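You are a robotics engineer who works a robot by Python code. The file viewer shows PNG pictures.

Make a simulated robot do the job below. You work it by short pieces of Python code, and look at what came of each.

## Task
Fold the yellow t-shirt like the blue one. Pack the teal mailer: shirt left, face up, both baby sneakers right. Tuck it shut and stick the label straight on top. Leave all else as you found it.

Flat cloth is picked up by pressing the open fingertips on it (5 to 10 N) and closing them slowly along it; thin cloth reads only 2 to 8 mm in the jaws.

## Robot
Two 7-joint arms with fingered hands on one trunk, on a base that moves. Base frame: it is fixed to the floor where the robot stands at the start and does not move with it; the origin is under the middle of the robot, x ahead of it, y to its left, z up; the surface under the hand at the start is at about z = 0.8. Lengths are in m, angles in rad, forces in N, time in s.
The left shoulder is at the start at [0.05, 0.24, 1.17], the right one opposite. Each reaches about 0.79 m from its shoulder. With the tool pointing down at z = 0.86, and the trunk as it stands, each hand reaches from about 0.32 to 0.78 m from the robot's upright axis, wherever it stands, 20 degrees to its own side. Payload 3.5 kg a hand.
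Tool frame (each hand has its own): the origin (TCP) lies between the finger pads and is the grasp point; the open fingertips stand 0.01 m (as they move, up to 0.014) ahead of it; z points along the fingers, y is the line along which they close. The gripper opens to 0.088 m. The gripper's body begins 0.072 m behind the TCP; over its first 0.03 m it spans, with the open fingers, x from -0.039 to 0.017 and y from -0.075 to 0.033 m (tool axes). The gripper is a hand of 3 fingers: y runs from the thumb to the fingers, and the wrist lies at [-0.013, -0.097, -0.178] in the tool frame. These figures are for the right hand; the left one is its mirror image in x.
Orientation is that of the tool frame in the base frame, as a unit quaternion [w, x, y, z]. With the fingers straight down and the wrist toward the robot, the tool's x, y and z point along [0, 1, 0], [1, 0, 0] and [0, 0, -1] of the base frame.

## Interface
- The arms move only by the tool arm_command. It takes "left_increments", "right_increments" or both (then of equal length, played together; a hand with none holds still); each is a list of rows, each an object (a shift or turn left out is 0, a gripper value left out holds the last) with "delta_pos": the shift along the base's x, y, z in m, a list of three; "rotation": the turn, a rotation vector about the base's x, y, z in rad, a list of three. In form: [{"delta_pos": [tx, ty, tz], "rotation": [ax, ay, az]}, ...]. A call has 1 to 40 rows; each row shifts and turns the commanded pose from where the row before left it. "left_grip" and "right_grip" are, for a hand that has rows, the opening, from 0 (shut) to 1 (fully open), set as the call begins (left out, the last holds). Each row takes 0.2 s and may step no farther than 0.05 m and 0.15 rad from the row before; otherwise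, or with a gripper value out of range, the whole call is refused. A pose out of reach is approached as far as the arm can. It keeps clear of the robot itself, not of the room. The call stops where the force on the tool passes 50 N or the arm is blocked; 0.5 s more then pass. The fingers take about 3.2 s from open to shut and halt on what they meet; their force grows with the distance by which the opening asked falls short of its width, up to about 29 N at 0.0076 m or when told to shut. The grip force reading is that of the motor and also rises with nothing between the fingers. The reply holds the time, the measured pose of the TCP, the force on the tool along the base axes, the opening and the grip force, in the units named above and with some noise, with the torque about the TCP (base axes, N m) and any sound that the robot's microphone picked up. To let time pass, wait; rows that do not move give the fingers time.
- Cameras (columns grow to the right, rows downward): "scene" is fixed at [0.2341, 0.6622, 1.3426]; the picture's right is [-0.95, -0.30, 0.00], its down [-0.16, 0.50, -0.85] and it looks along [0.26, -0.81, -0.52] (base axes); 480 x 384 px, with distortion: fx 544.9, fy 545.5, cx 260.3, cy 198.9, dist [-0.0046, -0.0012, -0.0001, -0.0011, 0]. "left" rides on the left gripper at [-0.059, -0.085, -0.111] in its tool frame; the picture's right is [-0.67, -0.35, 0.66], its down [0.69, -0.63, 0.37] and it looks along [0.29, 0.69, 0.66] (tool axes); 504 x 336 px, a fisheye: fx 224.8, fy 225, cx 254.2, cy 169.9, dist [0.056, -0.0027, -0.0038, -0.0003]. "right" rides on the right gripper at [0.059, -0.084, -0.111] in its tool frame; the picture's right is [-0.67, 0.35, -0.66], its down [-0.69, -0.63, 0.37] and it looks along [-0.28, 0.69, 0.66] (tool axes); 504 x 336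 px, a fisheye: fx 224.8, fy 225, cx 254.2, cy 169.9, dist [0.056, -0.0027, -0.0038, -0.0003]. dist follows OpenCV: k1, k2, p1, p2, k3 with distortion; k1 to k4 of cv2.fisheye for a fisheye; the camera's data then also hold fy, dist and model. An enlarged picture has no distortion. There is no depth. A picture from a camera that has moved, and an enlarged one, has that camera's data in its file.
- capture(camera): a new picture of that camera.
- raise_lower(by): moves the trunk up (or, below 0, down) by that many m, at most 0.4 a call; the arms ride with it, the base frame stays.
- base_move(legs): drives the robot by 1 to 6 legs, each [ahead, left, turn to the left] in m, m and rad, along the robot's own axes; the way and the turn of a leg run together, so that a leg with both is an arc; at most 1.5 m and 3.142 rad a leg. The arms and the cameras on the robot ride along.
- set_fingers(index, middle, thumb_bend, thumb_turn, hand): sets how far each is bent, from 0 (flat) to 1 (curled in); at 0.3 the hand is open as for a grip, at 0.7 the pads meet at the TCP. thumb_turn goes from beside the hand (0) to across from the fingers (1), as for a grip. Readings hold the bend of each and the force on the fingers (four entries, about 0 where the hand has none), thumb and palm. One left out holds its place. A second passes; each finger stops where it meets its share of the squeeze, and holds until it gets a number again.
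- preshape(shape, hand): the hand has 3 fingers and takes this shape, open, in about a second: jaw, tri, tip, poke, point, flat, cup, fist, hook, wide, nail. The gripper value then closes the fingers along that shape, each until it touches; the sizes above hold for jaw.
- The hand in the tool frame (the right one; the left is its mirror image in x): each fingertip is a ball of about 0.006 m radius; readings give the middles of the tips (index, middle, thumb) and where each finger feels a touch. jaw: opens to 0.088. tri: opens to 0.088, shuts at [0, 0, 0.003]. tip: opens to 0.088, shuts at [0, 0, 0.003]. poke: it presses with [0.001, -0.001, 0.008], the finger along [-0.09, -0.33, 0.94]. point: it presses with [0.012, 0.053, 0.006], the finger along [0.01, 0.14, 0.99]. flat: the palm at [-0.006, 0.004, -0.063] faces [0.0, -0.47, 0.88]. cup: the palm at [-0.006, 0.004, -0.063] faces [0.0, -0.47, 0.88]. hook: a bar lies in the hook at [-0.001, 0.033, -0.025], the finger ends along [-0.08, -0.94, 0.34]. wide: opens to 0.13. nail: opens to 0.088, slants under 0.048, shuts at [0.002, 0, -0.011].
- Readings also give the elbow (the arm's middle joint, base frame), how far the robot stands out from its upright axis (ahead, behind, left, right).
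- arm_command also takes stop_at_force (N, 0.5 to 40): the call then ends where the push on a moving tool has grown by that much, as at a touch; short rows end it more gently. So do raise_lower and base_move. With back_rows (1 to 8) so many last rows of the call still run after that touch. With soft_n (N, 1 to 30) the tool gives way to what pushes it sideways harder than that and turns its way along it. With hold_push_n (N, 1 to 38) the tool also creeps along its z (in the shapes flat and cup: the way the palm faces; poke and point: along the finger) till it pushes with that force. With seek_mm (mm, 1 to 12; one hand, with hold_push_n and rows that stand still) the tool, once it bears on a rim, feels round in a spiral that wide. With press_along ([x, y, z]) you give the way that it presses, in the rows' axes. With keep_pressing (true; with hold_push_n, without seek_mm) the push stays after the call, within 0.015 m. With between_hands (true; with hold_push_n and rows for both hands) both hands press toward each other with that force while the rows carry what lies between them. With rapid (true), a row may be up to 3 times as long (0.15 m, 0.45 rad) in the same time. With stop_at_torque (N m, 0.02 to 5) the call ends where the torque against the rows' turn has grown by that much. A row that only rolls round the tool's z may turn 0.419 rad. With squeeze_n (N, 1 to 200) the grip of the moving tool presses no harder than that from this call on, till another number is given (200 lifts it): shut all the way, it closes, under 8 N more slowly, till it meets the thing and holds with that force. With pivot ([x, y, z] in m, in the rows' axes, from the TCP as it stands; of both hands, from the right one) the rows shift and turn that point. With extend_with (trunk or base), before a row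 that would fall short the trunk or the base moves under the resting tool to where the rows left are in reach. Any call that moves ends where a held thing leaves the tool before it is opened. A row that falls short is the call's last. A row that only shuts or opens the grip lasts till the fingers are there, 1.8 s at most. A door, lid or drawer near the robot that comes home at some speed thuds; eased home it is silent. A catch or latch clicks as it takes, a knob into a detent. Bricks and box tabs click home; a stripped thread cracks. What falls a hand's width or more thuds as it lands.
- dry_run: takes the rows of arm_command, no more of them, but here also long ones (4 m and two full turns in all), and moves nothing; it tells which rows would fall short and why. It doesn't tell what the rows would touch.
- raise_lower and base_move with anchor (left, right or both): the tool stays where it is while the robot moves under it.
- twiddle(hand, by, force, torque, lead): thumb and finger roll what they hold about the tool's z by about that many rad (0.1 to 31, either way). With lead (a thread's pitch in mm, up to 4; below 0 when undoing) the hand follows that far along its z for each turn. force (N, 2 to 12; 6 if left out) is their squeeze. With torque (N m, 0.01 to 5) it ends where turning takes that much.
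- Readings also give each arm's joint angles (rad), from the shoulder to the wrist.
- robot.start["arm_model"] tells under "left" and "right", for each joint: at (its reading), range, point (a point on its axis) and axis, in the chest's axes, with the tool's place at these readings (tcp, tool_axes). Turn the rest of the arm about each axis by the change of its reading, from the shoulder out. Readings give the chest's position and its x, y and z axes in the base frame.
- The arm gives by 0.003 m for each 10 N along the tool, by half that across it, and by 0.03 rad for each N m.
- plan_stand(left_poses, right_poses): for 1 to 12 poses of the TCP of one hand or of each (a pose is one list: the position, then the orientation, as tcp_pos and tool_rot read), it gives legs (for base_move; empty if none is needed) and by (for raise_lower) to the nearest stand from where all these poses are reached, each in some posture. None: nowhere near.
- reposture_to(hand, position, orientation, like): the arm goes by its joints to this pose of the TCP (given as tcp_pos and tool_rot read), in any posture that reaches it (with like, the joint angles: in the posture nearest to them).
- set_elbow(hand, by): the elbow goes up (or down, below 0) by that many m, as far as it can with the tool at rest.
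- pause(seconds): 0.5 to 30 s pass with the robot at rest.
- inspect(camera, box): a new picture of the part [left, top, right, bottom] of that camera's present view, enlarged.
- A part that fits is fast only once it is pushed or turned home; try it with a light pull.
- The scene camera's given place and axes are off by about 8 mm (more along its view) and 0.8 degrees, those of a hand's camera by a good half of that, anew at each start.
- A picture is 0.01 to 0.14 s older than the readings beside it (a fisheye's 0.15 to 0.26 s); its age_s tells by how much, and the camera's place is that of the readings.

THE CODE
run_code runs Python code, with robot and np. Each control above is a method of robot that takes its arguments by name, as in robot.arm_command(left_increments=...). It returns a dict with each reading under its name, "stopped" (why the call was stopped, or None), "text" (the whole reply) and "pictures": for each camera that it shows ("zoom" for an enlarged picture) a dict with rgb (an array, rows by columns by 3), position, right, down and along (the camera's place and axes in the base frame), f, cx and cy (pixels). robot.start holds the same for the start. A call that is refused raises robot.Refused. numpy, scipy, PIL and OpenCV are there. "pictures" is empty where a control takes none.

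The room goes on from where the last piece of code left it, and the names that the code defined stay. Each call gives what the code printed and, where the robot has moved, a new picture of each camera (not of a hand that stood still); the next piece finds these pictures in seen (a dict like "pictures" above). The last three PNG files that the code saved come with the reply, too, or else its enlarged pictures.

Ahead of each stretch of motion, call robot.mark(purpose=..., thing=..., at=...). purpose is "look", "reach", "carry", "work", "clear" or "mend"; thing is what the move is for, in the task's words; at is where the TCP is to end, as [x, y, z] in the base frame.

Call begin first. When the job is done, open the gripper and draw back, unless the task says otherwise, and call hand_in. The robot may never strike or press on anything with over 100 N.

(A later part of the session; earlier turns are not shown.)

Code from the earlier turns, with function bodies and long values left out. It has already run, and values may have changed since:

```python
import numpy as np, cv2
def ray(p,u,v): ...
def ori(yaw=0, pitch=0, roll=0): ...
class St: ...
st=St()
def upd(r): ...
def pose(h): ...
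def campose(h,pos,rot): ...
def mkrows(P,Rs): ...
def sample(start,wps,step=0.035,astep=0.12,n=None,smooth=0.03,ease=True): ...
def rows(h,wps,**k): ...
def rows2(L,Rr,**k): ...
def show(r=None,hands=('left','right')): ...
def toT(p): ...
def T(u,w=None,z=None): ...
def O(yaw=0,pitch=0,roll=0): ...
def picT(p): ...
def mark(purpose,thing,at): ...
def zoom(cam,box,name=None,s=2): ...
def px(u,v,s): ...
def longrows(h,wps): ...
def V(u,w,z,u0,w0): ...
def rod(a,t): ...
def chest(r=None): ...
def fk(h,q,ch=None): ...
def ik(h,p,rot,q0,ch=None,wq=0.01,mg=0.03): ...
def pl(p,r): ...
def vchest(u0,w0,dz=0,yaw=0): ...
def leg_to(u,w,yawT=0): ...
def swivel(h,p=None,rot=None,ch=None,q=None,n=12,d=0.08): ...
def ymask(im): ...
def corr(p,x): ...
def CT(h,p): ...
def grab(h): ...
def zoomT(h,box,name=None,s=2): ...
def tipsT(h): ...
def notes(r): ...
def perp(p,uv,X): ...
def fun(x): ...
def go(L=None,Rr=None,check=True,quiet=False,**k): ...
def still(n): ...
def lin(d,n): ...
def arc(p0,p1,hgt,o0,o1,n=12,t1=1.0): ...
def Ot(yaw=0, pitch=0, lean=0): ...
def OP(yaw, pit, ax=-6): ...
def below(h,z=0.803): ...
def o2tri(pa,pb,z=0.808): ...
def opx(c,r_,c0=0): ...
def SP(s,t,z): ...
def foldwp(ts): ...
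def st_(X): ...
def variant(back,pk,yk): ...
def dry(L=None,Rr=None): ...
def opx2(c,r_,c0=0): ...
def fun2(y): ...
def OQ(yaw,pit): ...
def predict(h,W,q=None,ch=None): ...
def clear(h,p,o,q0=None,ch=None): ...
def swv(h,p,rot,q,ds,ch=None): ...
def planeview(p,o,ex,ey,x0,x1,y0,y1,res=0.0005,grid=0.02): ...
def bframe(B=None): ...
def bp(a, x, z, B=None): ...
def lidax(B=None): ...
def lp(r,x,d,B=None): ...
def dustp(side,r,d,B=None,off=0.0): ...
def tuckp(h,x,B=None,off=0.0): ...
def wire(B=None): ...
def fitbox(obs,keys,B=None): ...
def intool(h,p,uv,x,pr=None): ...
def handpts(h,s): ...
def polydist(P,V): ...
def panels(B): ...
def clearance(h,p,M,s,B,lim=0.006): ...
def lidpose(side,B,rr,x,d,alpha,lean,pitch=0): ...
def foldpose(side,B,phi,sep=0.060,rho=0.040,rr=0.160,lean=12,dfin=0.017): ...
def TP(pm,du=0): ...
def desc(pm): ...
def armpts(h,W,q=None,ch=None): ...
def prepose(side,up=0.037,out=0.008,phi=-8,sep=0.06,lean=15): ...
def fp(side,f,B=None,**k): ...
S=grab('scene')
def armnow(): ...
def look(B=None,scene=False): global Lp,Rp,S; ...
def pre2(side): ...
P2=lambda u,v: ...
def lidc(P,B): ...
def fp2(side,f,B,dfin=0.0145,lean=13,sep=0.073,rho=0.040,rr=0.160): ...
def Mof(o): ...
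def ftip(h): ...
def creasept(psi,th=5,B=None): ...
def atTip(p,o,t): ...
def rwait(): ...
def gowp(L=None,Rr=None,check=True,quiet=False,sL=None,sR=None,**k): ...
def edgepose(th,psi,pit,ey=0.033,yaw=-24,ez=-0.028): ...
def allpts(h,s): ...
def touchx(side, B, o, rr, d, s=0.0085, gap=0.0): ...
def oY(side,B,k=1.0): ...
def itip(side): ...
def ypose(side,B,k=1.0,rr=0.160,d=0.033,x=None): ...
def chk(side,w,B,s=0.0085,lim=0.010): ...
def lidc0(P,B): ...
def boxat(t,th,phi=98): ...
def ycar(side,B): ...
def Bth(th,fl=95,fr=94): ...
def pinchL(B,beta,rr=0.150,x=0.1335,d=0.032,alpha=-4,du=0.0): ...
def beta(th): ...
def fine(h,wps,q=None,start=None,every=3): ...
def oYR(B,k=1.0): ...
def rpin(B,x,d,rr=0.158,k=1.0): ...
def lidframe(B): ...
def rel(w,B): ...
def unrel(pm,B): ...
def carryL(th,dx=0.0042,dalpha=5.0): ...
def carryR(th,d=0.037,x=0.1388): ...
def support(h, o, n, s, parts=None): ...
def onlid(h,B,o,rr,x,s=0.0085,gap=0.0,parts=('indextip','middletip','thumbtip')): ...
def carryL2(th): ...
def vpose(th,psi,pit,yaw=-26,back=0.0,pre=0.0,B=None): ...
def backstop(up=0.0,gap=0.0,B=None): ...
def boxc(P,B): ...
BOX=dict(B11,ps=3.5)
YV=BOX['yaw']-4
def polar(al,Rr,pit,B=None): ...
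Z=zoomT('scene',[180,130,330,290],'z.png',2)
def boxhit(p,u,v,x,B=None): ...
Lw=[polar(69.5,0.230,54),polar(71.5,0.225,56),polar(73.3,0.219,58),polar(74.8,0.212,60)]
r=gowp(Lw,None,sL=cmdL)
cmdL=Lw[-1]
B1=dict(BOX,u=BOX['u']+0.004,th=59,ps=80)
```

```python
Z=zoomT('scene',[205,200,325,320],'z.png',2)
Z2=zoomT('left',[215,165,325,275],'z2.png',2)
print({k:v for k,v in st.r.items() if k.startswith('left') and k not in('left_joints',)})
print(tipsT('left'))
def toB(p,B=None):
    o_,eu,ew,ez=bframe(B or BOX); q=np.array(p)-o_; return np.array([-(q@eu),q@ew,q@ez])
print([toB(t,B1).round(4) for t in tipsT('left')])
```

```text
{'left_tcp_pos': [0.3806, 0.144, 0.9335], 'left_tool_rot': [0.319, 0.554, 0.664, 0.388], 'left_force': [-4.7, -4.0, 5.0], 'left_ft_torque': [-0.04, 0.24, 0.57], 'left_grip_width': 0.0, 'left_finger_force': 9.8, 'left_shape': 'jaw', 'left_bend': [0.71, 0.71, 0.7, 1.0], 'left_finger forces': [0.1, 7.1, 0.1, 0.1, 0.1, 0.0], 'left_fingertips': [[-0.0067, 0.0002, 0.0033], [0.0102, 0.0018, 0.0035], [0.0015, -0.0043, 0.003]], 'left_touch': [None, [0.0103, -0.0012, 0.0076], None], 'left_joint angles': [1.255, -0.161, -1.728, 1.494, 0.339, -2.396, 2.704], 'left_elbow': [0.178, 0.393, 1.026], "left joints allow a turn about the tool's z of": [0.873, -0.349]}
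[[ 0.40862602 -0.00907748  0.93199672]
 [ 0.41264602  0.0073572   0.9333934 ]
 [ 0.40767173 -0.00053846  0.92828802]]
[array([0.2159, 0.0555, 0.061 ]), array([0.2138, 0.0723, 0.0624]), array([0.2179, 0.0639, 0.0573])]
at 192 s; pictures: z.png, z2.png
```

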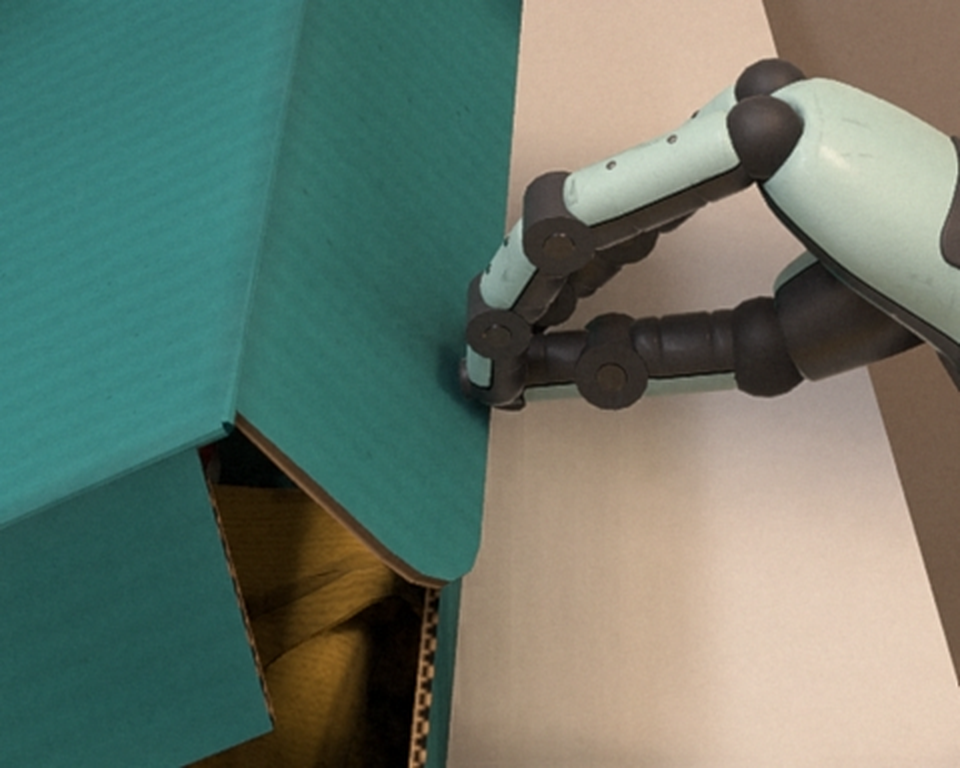

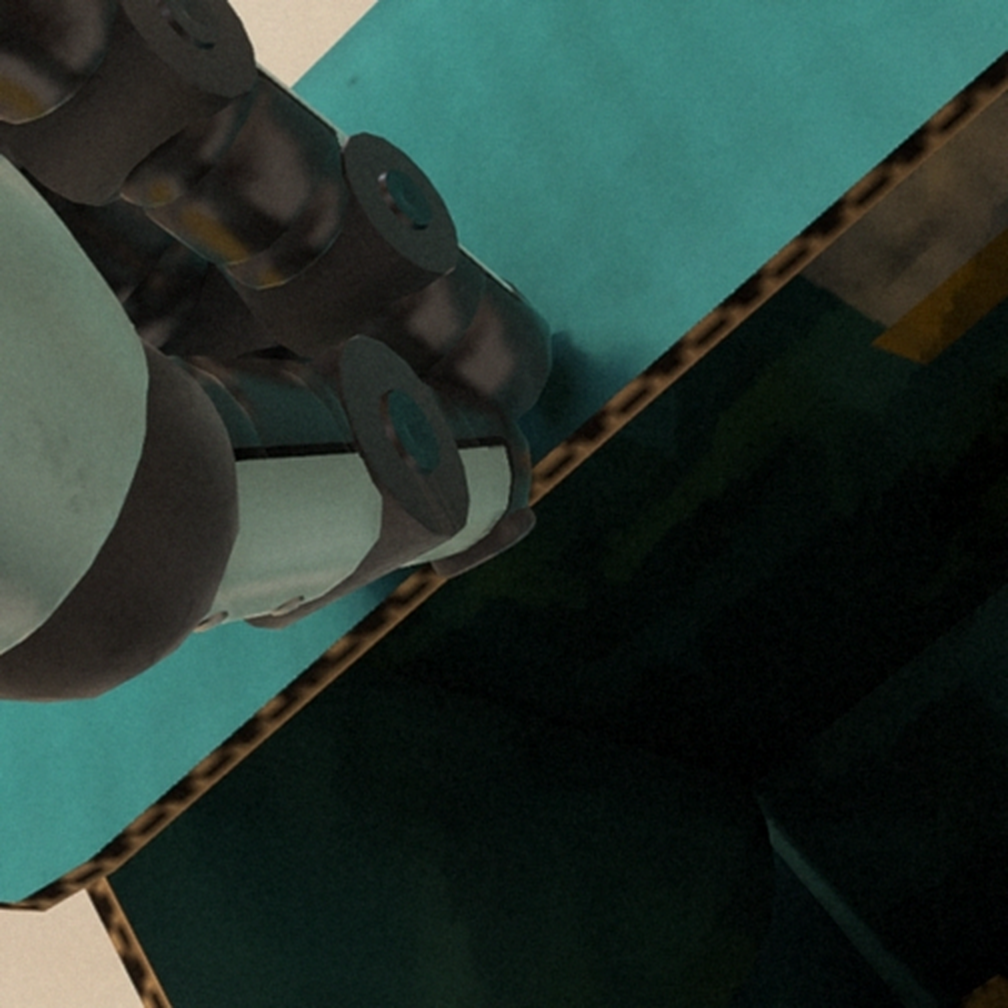

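```python
def plane(p,a,b):
    d1=ray(p,*P2(*a)); d2=ray(p,*P2(*b)); n=np.cross(d1,d2); n/=np.linalg.norm(n); return n,n@np.array(p['position'])
def line2(pl1,pl2,x,B):
    o_,eu,ew,ez=bframe(B); A=np.array([pl1[0],pl2[0],ew]); b=np.array([pl1[1],pl2[1],ew@o_+x]); return toB(np.linalg.solve(A,b),B)
pe1=plane(Z,(479,545),(522,0)); pe2=plane(Z2,(1008,53),(120,830))
pc1=plane(Z,(235,412),(305,0)); pc2=plane(Z2,(297,90),(380,0))
for x in (0.14,0.064,-0.05): print('edge',line2(pe1,pe2,x,B1).round(4),'crease',line2(pc1,pc2,x,B1).round(4))
for nm,p,u,v,x in [('crease near',Z,235,412,0.146),('flap side',Z,395,557,0.146),('front corner',S,520,686,0.149),('hinge near',S,158,670,0.149)]:
    print(nm,boxhit(p,u,v,x,B1).round(4))
```

```text
edge [0.2139 0.14   0.0545] crease [0.1735 0.14   0.0973]
edge [0.2144 0.064  0.0538] crease [0.1742 0.064  0.1003]
edge [ 0.2152 -0.05    0.0528] crease [ 0.1752 -0.05    0.1049]
crease near [0.1758 0.146  0.1106]
flap side [0.2016 0.146  0.081 ]
front corner [0.21   0.149  0.0013]
hinge near [0.0006 0.149  0.0038]
at 192 s; pictures: none, as the robot has not moved
```

```python
o_,eu,ew,ez=bframe(B1)
d=T(0.0145*eu+0.025*ez)
Lw=[(cmdL[0]+d*f,O(YV+3*f,60+2*f)) for f in (0.3,0.65,1.0)]
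mark('work','tuck flap of the teal mailer',Lw[-1][0])
r=gowp(Lw,None,sL=cmdL,squeeze_n=200); cmdL=Lw[-1]
print(r['stopped'],r.get('left_touch'),r['left_fingertips']); print(r.get('right_touch'))
print([toB(t,B1).round(4) for t in tipsT('left')])
look(dict(B1,th=56,ps=78),scene=True)
```

```text
t 193.3 stopped None base [-0.0533, 0.1882, 0.362] trunk [-0.249, 0.205]
  left T [ 0.4209 -0.004   0.9576] yaw/pitch/roll [-7.8 62.3  0.4] F [-4.  -2.1  2.8] w 0.0 gf 18.6 ff [0.0, 0.1, 0.0, 0.0, 0.0, 0.0] elbT [0.307 0.302 1.027]
  right T [ 0.6299 -0.0445  0.8509] yaw/pitch/roll [79.1  0.2  0.4] F [ 5.3 -2.6  1.3] w 0.0848 gf 1.0 ff [2.4, 0.0, 0.1, 0.1, 2.8, 0.1] elbT [ 0.336 -0.148  1.064]
NOTES ["left joints allow a turn about the tool's z of: [1.222, -0.175]", 'stops so far: 1']
None None [[-0.0039, -0.0009, 0.0024], [0.0088, 0.0011, 0.0019], [0.003, -0.0025, 0.0022]]
[[0.0108, 0.041, -0.0155], None, [0.005, -0.0423, -0.0181]]
[array([0.2027, 0.0581, 0.0847]), array([0.2019, 0.0707, 0.0867]), array([0.2034, 0.065 , 0.0834])]
at 193 s; pictures: scene, left, s.png, l.png, r.png
```

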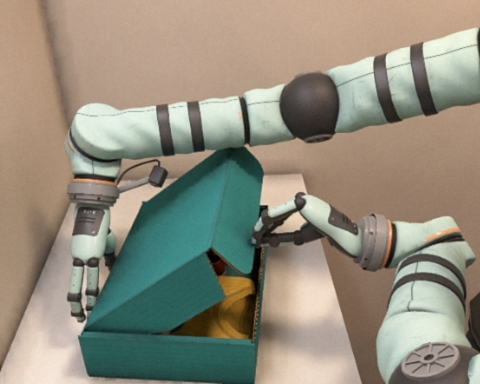

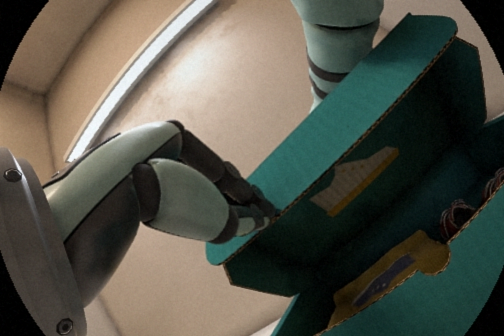

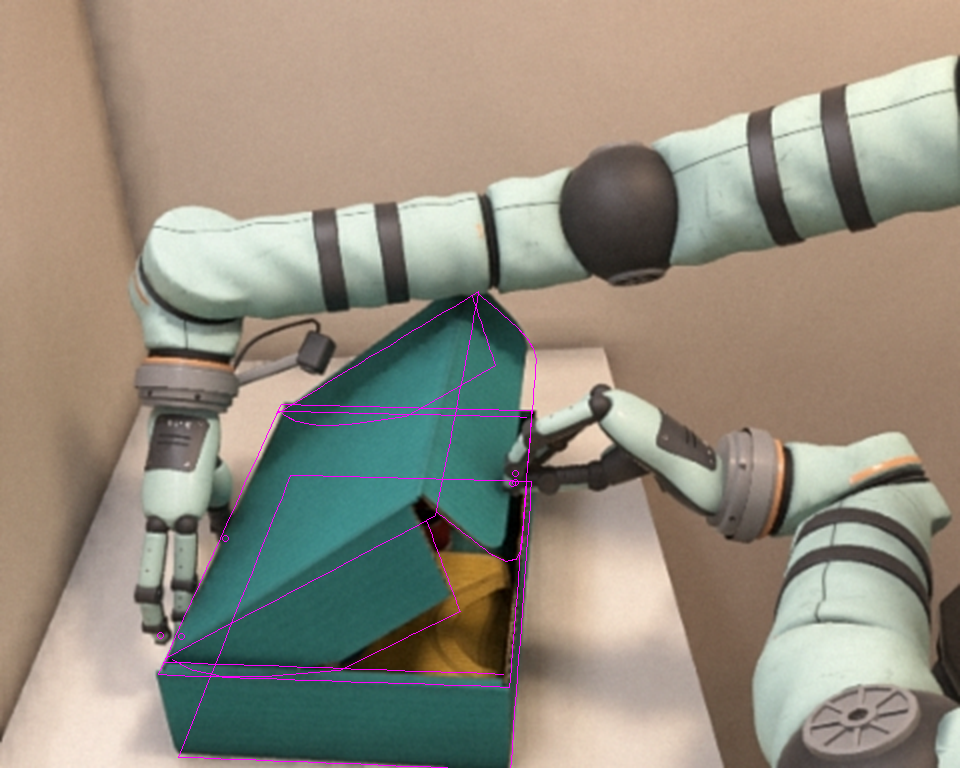

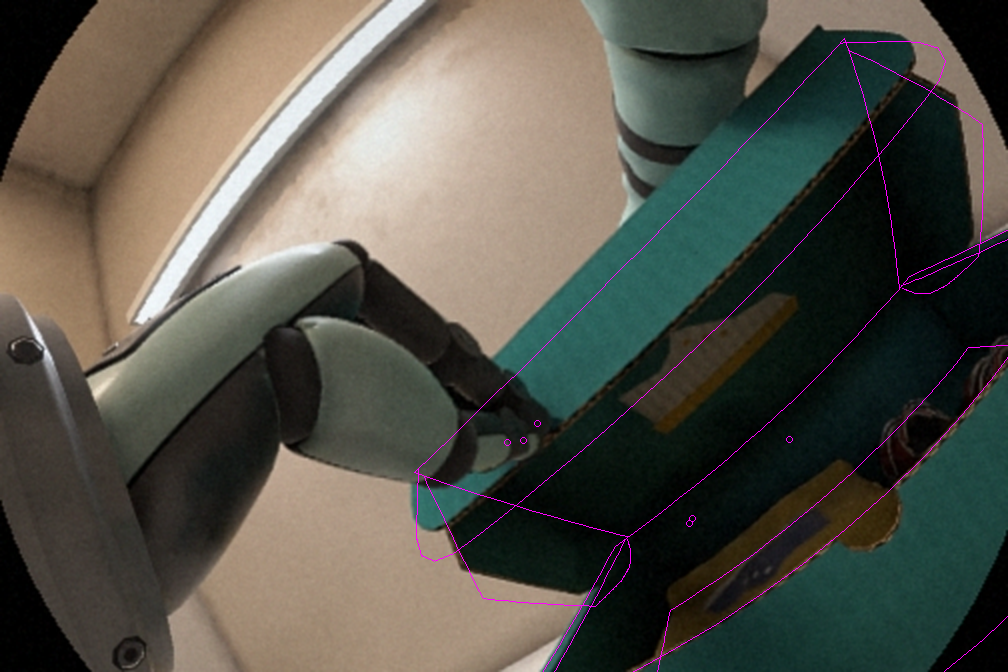

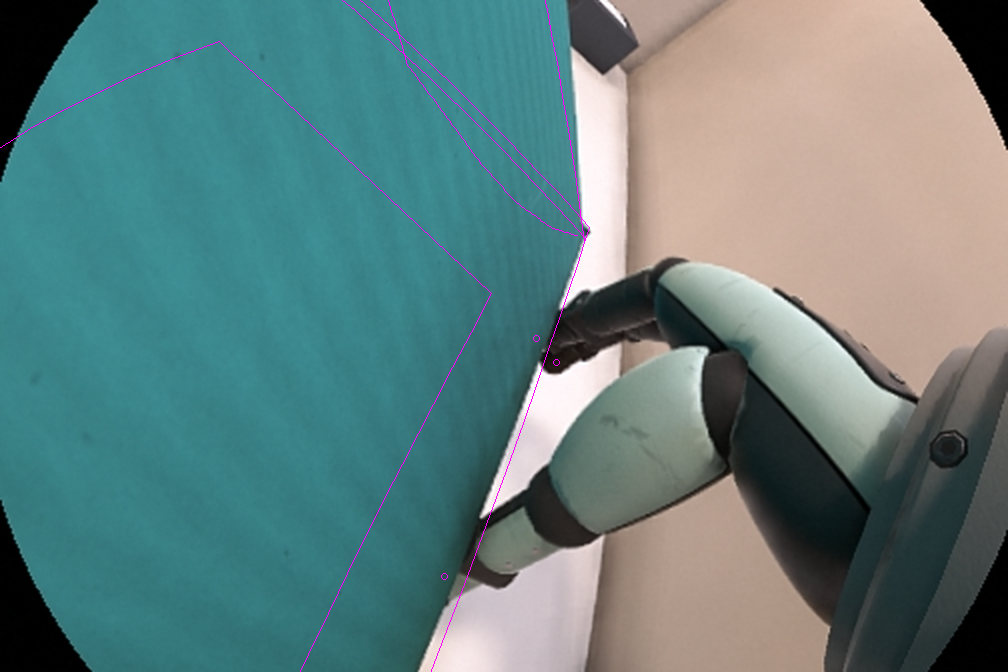

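```python
Z=zoomT('scene',[195,180,315,300],'z.png',2)
Z2=zoomT('left',[215,165,325,275],'z2.png',2)
print({k:v for k,v in st.r.items() if k.startswith('left') and k not in('left_joints',)})
```

```text
{'left_tcp_pos': [0.3944, 0.1471, 0.9576], 'left_tool_rot': [0.319, 0.533, 0.67, 0.407], 'left_force': [-3.0, -3.4, 2.8], 'left_ft_torque': [-0.02, 0.05, 0.29], 'left_grip_width': 0.0, 'left_finger_force': 18.6, 'left_shape': 'jaw', 'left_bend': [0.71, 0.72, 0.7, 1.0], 'left_finger forces': [0.0, 0.1, 0.0, 0.0, 0.0, 0.0], 'left_fingertips': [[-0.0039, -0.0009, 0.0024], [0.0088, 0.0011, 0.0019], [0.003, -0.0025, 0.0022]], 'left_joint angles': [1.246, -0.164, -1.649, 1.473, 0.271, -2.379, 2.618], 'left_elbow': [0.178, 0.392, 1.027], "left joints allow a turn about the tool's z of": [1.222, -0.175]}
at 193 s; pictures: z.png, z2.png
```

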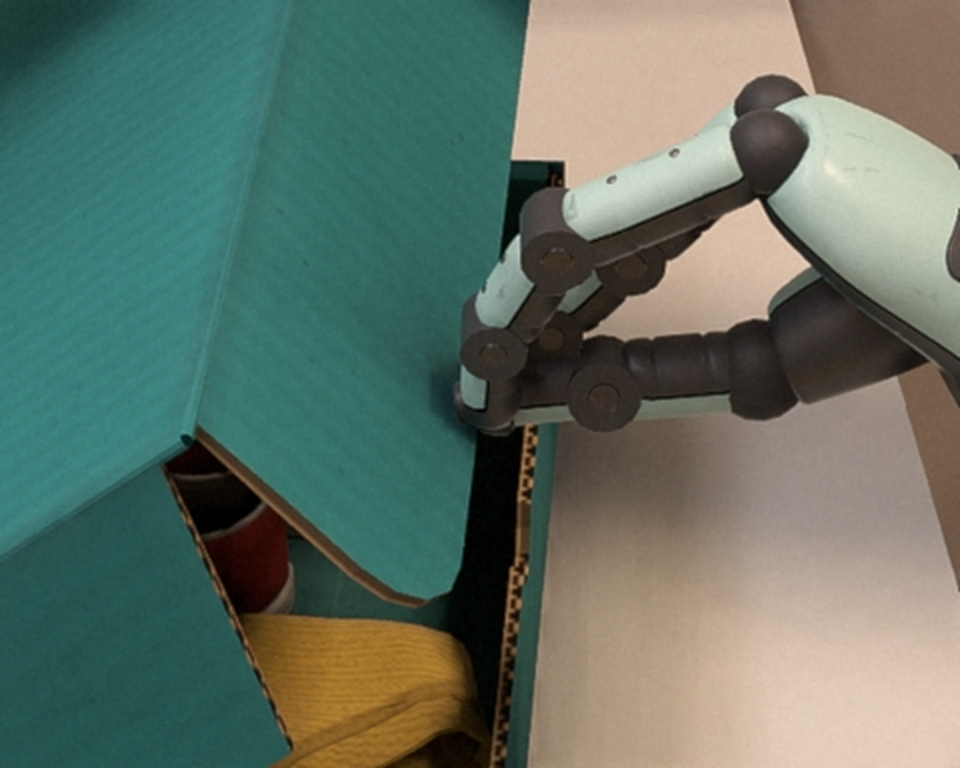

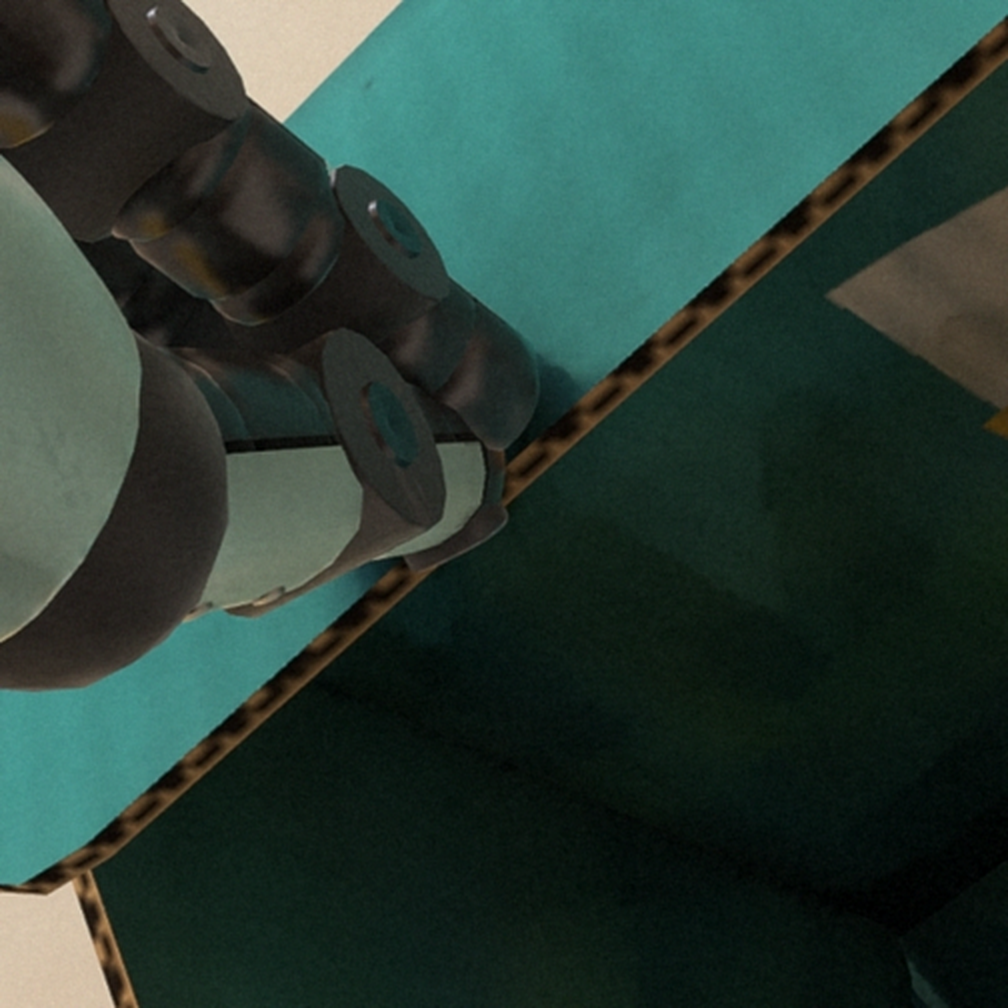

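```python
pe1=plane(Z,(464,560),(530,0)); pe2=plane(Z2,(1008,15),(120,812))
pc1=plane(Z,(197,426),(292,0)); pc2=plane(Z2,(285,122),(401,0))
for x in (0.14,0.064,-0.05): print('edge',line2(pe1,pe2,x,B1).round(4),'crease',line2(pc1,pc2,x,B1).round(4))
E=line2(pe1,pe2,0.064,B1)[[0,2]]; C=line2(pc1,pc2,0.064,B1)[[0,2]]
print('th',np.degrees(np.arctan2(*C)),np.hypot(*C),'flap',np.degrees(np.arctan2(*(E-C))),np.linalg.norm(E-C))
e,_,_,_=None,None,None,None
print(st.r['right_elbow'],toT(np.array(st.r['right_elbow'])))
```

```text
edge [0.1998 0.14   0.0797] crease [0.1582 0.14   0.1243]
edge [0.2006 0.064  0.0795] crease [0.1587 0.064  0.1254]
edge [ 0.2018 -0.05    0.0792] crease [ 0.1596 -0.05    0.1271]
th 51.68151110678811 0.20232023177131342 flap 137.65352130942622 0.062167755616619504
[0.367, -0.018, 1.064] [ 0.33617339 -0.14832549  1.064     ]
at 193 s; pictures: none, as the robot has not moved
```

```python
d=T(0.0100*eu+0.0235*ez)
Lw=[(cmdL[0]+d*f,O(YV+3,62-5*f)) for f in (0.3,0.65,1.0)]
mark('work','tuck flap of the teal mailer',Lw[-1][0])
r=gowp(Lw,None,sL=cmdL); cmdL=Lw[-1]
print(r['stopped'],r.get('left_touch'),r['left_fingertips']); print(r.get('right_touch'))
print([toB(t,B1).round(4) for t in tipsT('left')])
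Z=zoomT('scene',[190,165,310,285],'z.png',2)
Z2=zoomT('left',[215,165,325,275],'z2.png',2)
```

```text
t 194.4 stopped None base [-0.0533, 0.1882, 0.362] trunk [-0.249, 0.205]
  left T [ 0.4293 -0.0052  0.9796] yaw/pitch/roll [-7.8 56.8  0.2] F [-10.7   0.9  -3.3] w 0.0 gf 4.8 ff [0.0, 0.0, 0.1, 0.1, 11.1, 0.0] elbT [0.312 0.309 1.03 ]
  right T [ 0.6305 -0.0447  0.852 ] yaw/pitch/roll [79.   0.3  0.3] F [ 8.7 -3.8  0.2] w 0.0848 gf 0.2 ff [4.6, 0.0, 0.0, 0.0, 3.8, 0.1] elbT [ 0.337 -0.149  1.065]
NOTES ["left joints allow a turn about the tool's z of: [1.571, -0.175]", 'the right forearm leant on something, up to 10 N', 'stops so far: 1']
None [None, None, [0.0015, -0.013, 0.0101]] [[-0.0058, -0.0025, 0.0019], [0.0095, -0.0011, 0.0019], [0.0029, -0.0103, 0.0039]]
[[0.0092, 0.0405, -0.0178], None, [0.0051, -0.0419, -0.0167]]
[array([0.1958, 0.056 , 0.1054]), array([0.1947, 0.0713, 0.1067]), array([0.1982, 0.0648, 0.0979])]
at 195 s; pictures: scene, left, z.png, z2.png
```

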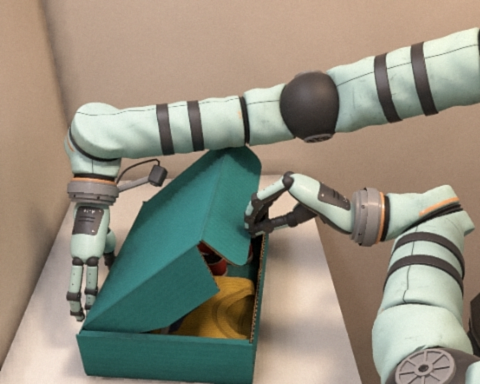

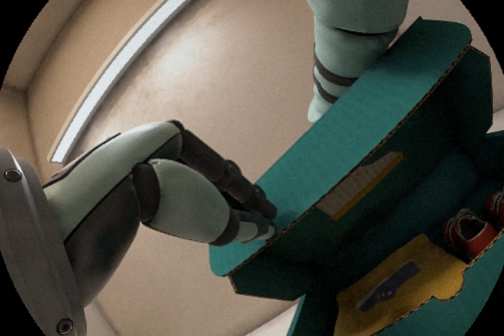

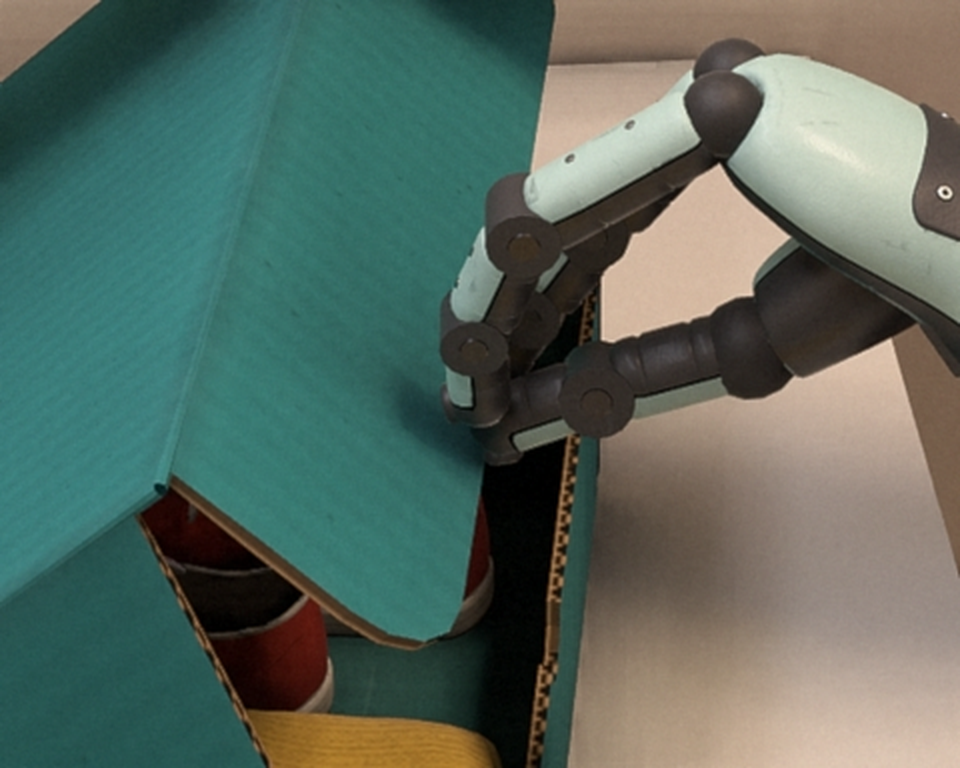

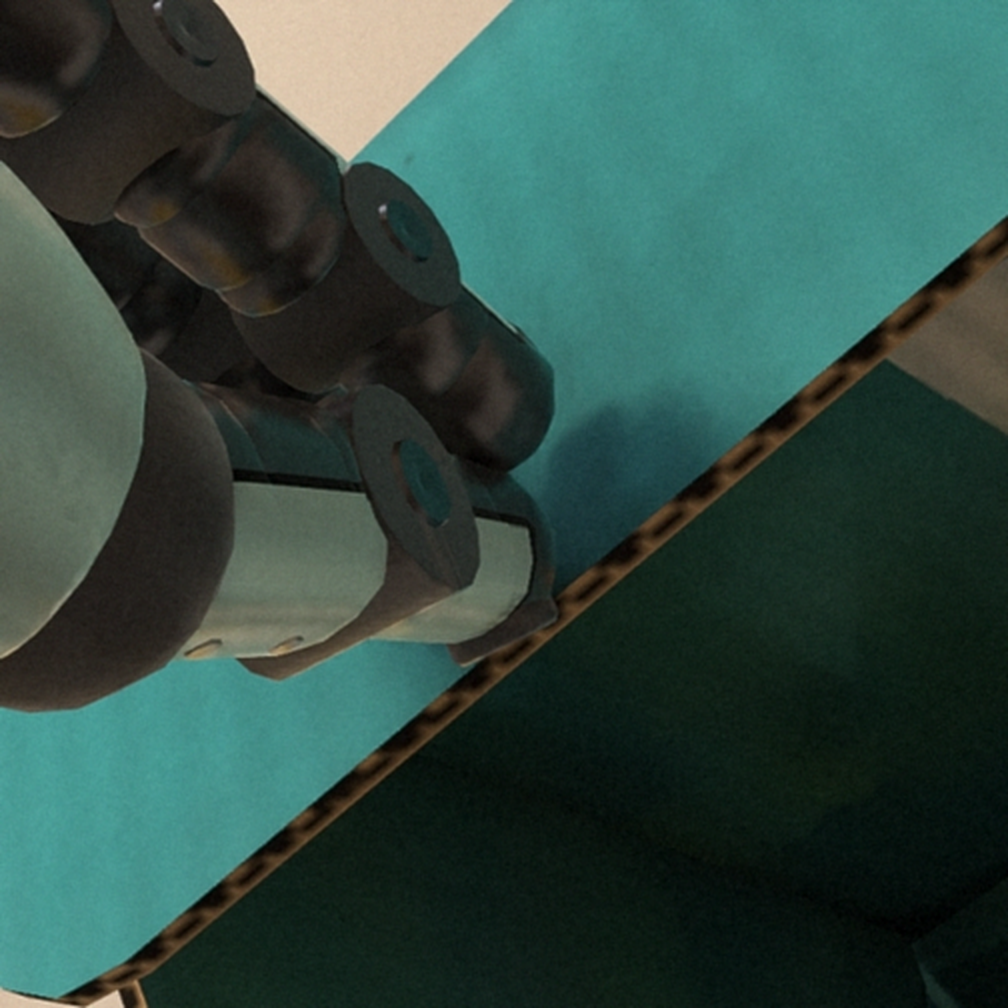

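```python
pe1=plane(Z,(464,600),(553,30)); pe2=plane(Z2,(1008,215),(140,950))
pc1=plane(Z,(170,474),(305,0)); pc2=plane(Z2,(350,162),(513,0))
E=line2(pe1,pe2,0.064,B1)[[0,2]]; C=line2(pc1,pc2,0.064,B1)[[0,2]]
print(E,C,'th',np.degrees(np.arctan2(*C)),np.hypot(*C),'flap',np.degrees(np.arctan2(*(E-C))),np.linalg.norm(E-C))
dd=(E-C)/np.linalg.norm(E-C); tc=toB(tipsT('left')[2],B1)[[0,2]]
print('thumb from edge',(E-tc)@dd,'normal',(tc-E)@np.array([-dd[1],dd[0]]))
mark('work','tuck flap of the teal mailer',cmdL[0])
r=upd(robot.set_fingers(index=0.2,middle=0.2,hand='left')); show(); notes(r)
print(r['stopped'],r.get('left_touch'),r['left_fingertips'],r['left_bend'])
print([toB(t,B1).round(4) for t in tipsT('left')])
Z=zoomT('scene',[190,145,320,275],'z.png',2)
Z2=zoomT('left',[215,165,325,275],'z2.png',2)
```

```text
[0.19577896 0.09182717] [0.15073872 0.13423911] th 48.31360436773139 0.20184722374925224 flap 133.27854974985198 0.06186594804217137
thumb from edge 0.002374489387617488 normal 0.0060469893855692
t 196.3 stopped None base [-0.0533, 0.1882, 0.362] trunk [-0.249, 0.205]
  left T [ 0.4294 -0.005   0.9799] yaw/pitch/roll [-7.8 56.8  0.1] F [-10.3   1.   -2.3] w 0.0348 gf 5.2 ff [0.0, 0.1, 0.1, 0.1, 10.1, 0.0] elbT [0.312 0.309 1.03 ]
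  right T [ 0.6305 -0.0446  0.8519] yaw/pitch/roll [79.   0.3  0.3] F [ 8.9 -3.7  0. ] w 0.0848 gf 0.0 ff [4.7, 0.0, 0.0, 0.0, 3.7, 0.0] elbT [ 0.337 -0.149  1.065]
NOTES ['the right forearm leant on something, up to 10 N', 'stops so far: 1']
None [None, None, [0.0011, -0.0142, 0.0109]] [[-0.0048, 0.038, 0.0043], [0.0092, 0.0539, 0.0052], [0.0019, -0.0113, 0.0038]] [0.38, 0.26, 0.71, 1.0]
[array([0.1714, 0.0566, 0.1383]), array([0.1617, 0.0704, 0.1512]), array([0.1987, 0.0639, 0.0974])]
at 196 s; pictures: scene, left, z.png, z2.png
```

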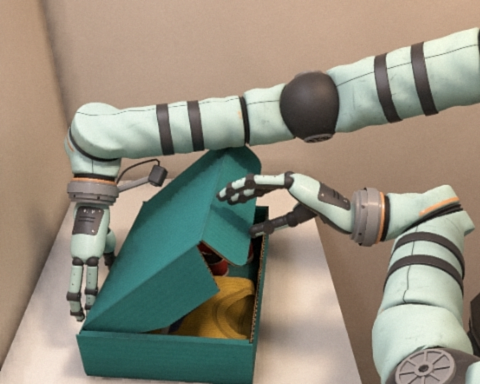

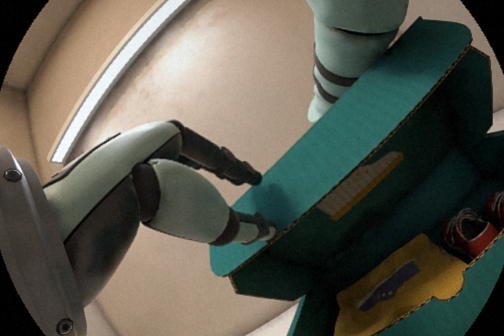

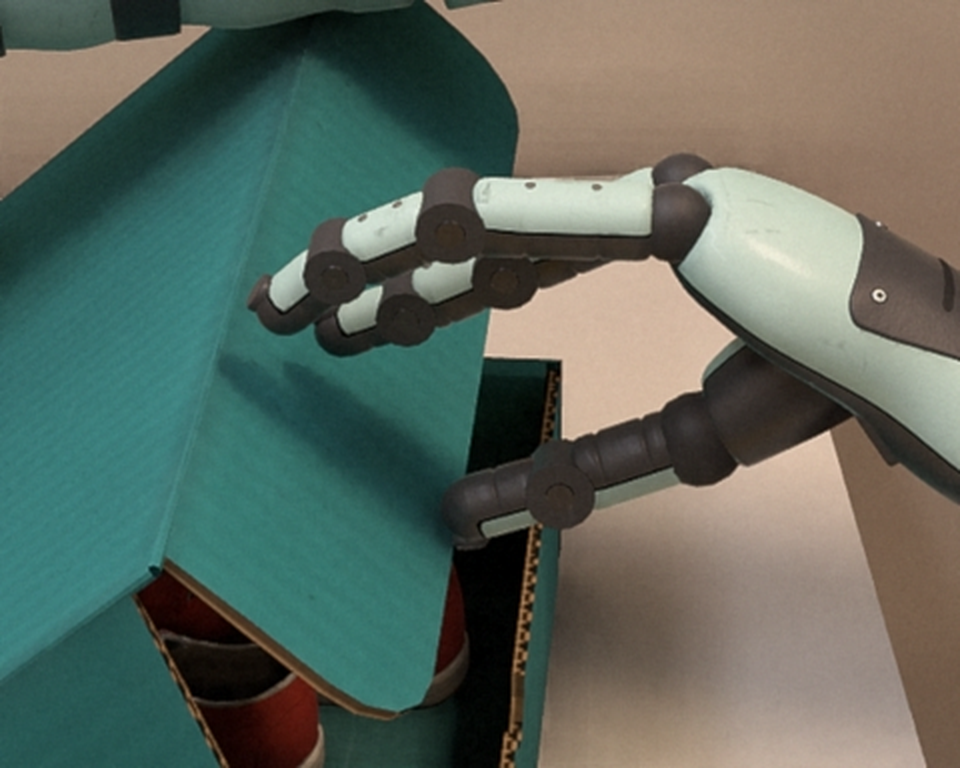

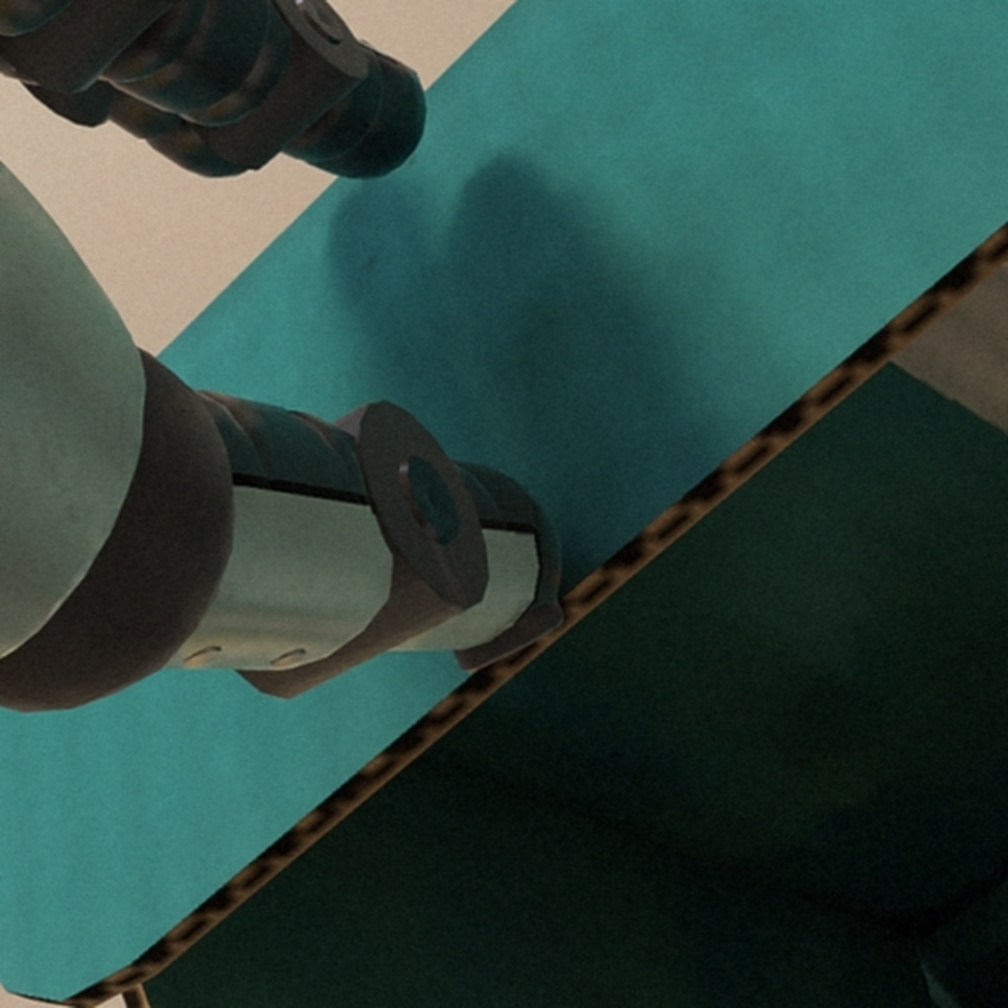

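```python
r=robot.capture(camera='scene')
print({k:v for k,v in r.items() if k in('time','left_bend','left_fingertips','left_finger forces','left_force','left_touch')})
```

```text
{}
at 196 s; pictures: none, as the robot has not moved
```

```python
r=upd(robot.set_fingers(index=0.06,middle=0.06,hand='left')); show(); notes(r)
print(r['stopped'],r.get('left_touch'),r['left_fingertips'],r['left_bend'])
print([toB(t,B1).round(4) for t in tipsT('left')])
print(r['text'][:600])
```

```text
t 197.6 stopped None base [-0.0533, 0.1882, 0.362] trunk [-0.249, 0.205]
  left T [ 0.4295 -0.0049  0.9799] yaw/pitch/roll [-7.8 56.8  0.1] F [-10.3   1.2  -2.6] w 0.0703 gf 5.2 ff [0.0, 0.1, 0.1, 0.0, 10.1, 0.0] elbT [0.312 0.309 1.03 ]
  right T [ 0.6305 -0.0447  0.8519] yaw/pitch/roll [79.   0.3  0.3] F [ 8.9 -3.6 -0.2] w 0.0848 gf 0.5 ff [4.8, 0.0, 0.0, 0.0, 3.7, 0.0] elbT [ 0.337 -0.149  1.065]
NOTES ['the right forearm leant on something, up to 10 N', 'stops so far: 1']
None [None, None, [0.0021, -0.014, 0.0106]] [[-0.0093, 0.072, -0.0107], [0.0092, 0.0824, -0.0101], [0.0019, -0.0113, 0.0038]] [0.09, 0.06, 0.81, 1.0]
[array([0.1654, 0.052 , 0.175 ]), array([0.1588, 0.0704, 0.1834]), array([0.1987, 0.064 , 0.0974])]
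t: 197.6
left_tcp_pos: [0.4027, 0.1493, 0.9799]
left_tool_rot: [0.295, 0.547, 0.689, 0.373]
left_force: [-10.0, -2.6, -2.6]
left_mean force: [-10.02, -2.75, -2.48]
left_ft_torque: [-0.07, 0.25, 0.08]
left_grip_width: 0.0703
left_finger_force: 5.2
left_shape: fingers
left_bend: [0.09, 0.06, 0.81, 1.0]
left_finger forces: [0.0, 0.1, 0.1, 0.0, 10.1, 0.0]
left_fingertips: [[-0.0093, 0.072, -0.0107], [0.0092, 0.0824, -0.0101], [0.0019, -0.0113, 0.0038]]
left_touch: [-, -, [0.0021, -0.014, 0.0106]]
left_joint angles: [1.246, -0.134, -1.522, 1.548, 0.269, -2.302, 2.457]
left_elbow: [0.181, 0.4, 1.03]
at 198 s; pictures: scene, left
```

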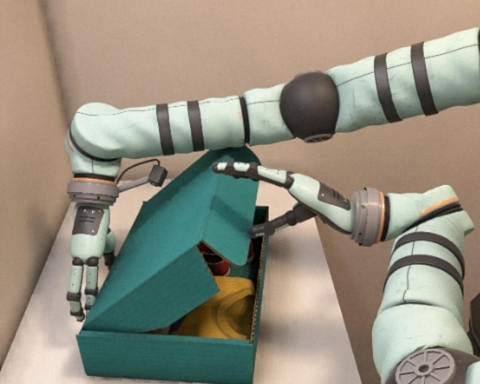

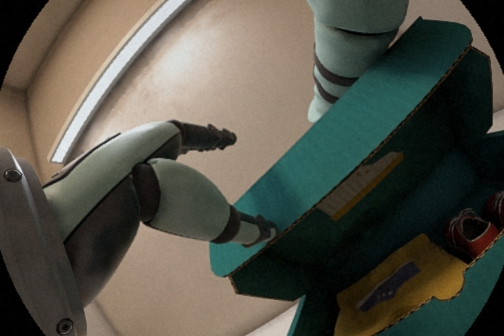

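```python
TH=np.array([0.0019,-0.0113,0.0038])
def thumb_of(w,t=TH): return toB(toT(w[0])+Mof(w[1])@t,B1)
def thp(a,z,pit,x=0.064,yaw=None,t=TH): return atTip(bp(a,x,z,B1),O(YV+3 if yaw is None else yaw,pit),t)
t0=thumb_of(cmdL); print(t0, thumb_of(thp(t0[0],t0[2],57,t0[1])))
Lw=[thp(t0[0],t0[2]-0.002*f,57-29*f,t0[1]) for f in (0.1,0.25,0.42,0.6,0.77,0.91,1.0)]
gowp(Lw,None,sL=cmdL,check='only')
print(armpts('left',[cmdL]+Lw)[-1] if 1 else '')
w=Lw[-1]; M=Mof(w[1]); p=toT(w[0])
print('wrist',p+M@np.array([0.013,-0.097,-0.178]),'cam',p+M@np.array([-0.062,-0.094,-0.122]))
```

```text
[0.19408458 0.06398644 0.09722051] [0.19408458 0.06398644 0.09722051]
dry ok
[ 1.25617921 -0.12291713 -1.21259066  1.57803679  0.67014134 -2.20457545  2.20661325]
wrist [0.27316759 0.02915136 1.08650667] cam [ 0.29190645 -0.04902367  1.03847002]
at 198 s; pictures: scene
```

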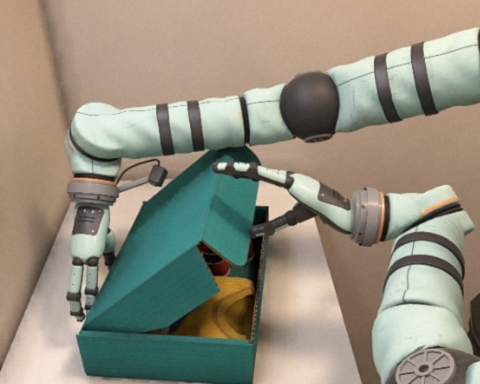

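```python
mark('work','tuck flap of the teal mailer',Lw[-1][0])
r=gowp(Lw,None,sL=cmdL); cmdL=Lw[-1]
print(r['stopped'],r.get('left_touch'),r['left_fingertips'],r['left_bend']); print(r.get('right_touch'))
print([toB(t,B1).round(4) for t in tipsT('left')])
Z=zoomT('scene',[190,145,320,275],'z.png',2)
Z2=zoomT('left',[195,145,335,285],'z2.png',2)
```

```text
t 199.4 stopped None base [-0.0533, 0.1882, 0.362] trunk [-0.249, 0.205]
  left T [ 0.4368 -0.0061  0.9768] yaw/pitch/roll [-7.9 28.4  0.1] F [-3.5  0.1  4.3] w 0.058 gf 2.2 ff [0.0, 0.0, 0.0, 0.1, 5.1, 0.0] elbT [0.344 0.308 1.094]
  right T [ 0.6297 -0.0444  0.8508] yaw/pitch/roll [79.   0.2  0.4] F [ 5.7 -1.8  1.6] w 0.0848 gf 0.1 ff [2.3, 0.0, 0.1, 0.0, 2.4, 0.1] elbT [ 0.336 -0.149  1.063]
NOTES ["left joints allow a turn about the tool's z of: [1.571, -0.349]", 'the right forearm leant on something, up to 10 N', 'stops so far: 1']
None [None, None, [-0.0019, 0.0009, 0.008]] [[-0.0078, 0.0741, -0.0132], [0.0092, 0.0824, -0.0101], [-0.0001, 0.0032, -0.0002]] [0.06, 0.06, 0.33, 0.87]
[[0.0111, 0.041, -0.0161], None, [0.006, -0.0413, -0.0179]]
[array([0.1296, 0.0525, 0.1527]), array([0.1204, 0.0693, 0.1539]), array([0.1855, 0.0615, 0.1075])]
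at 199 s; pictures: scene, left, z.png, z2.png
```

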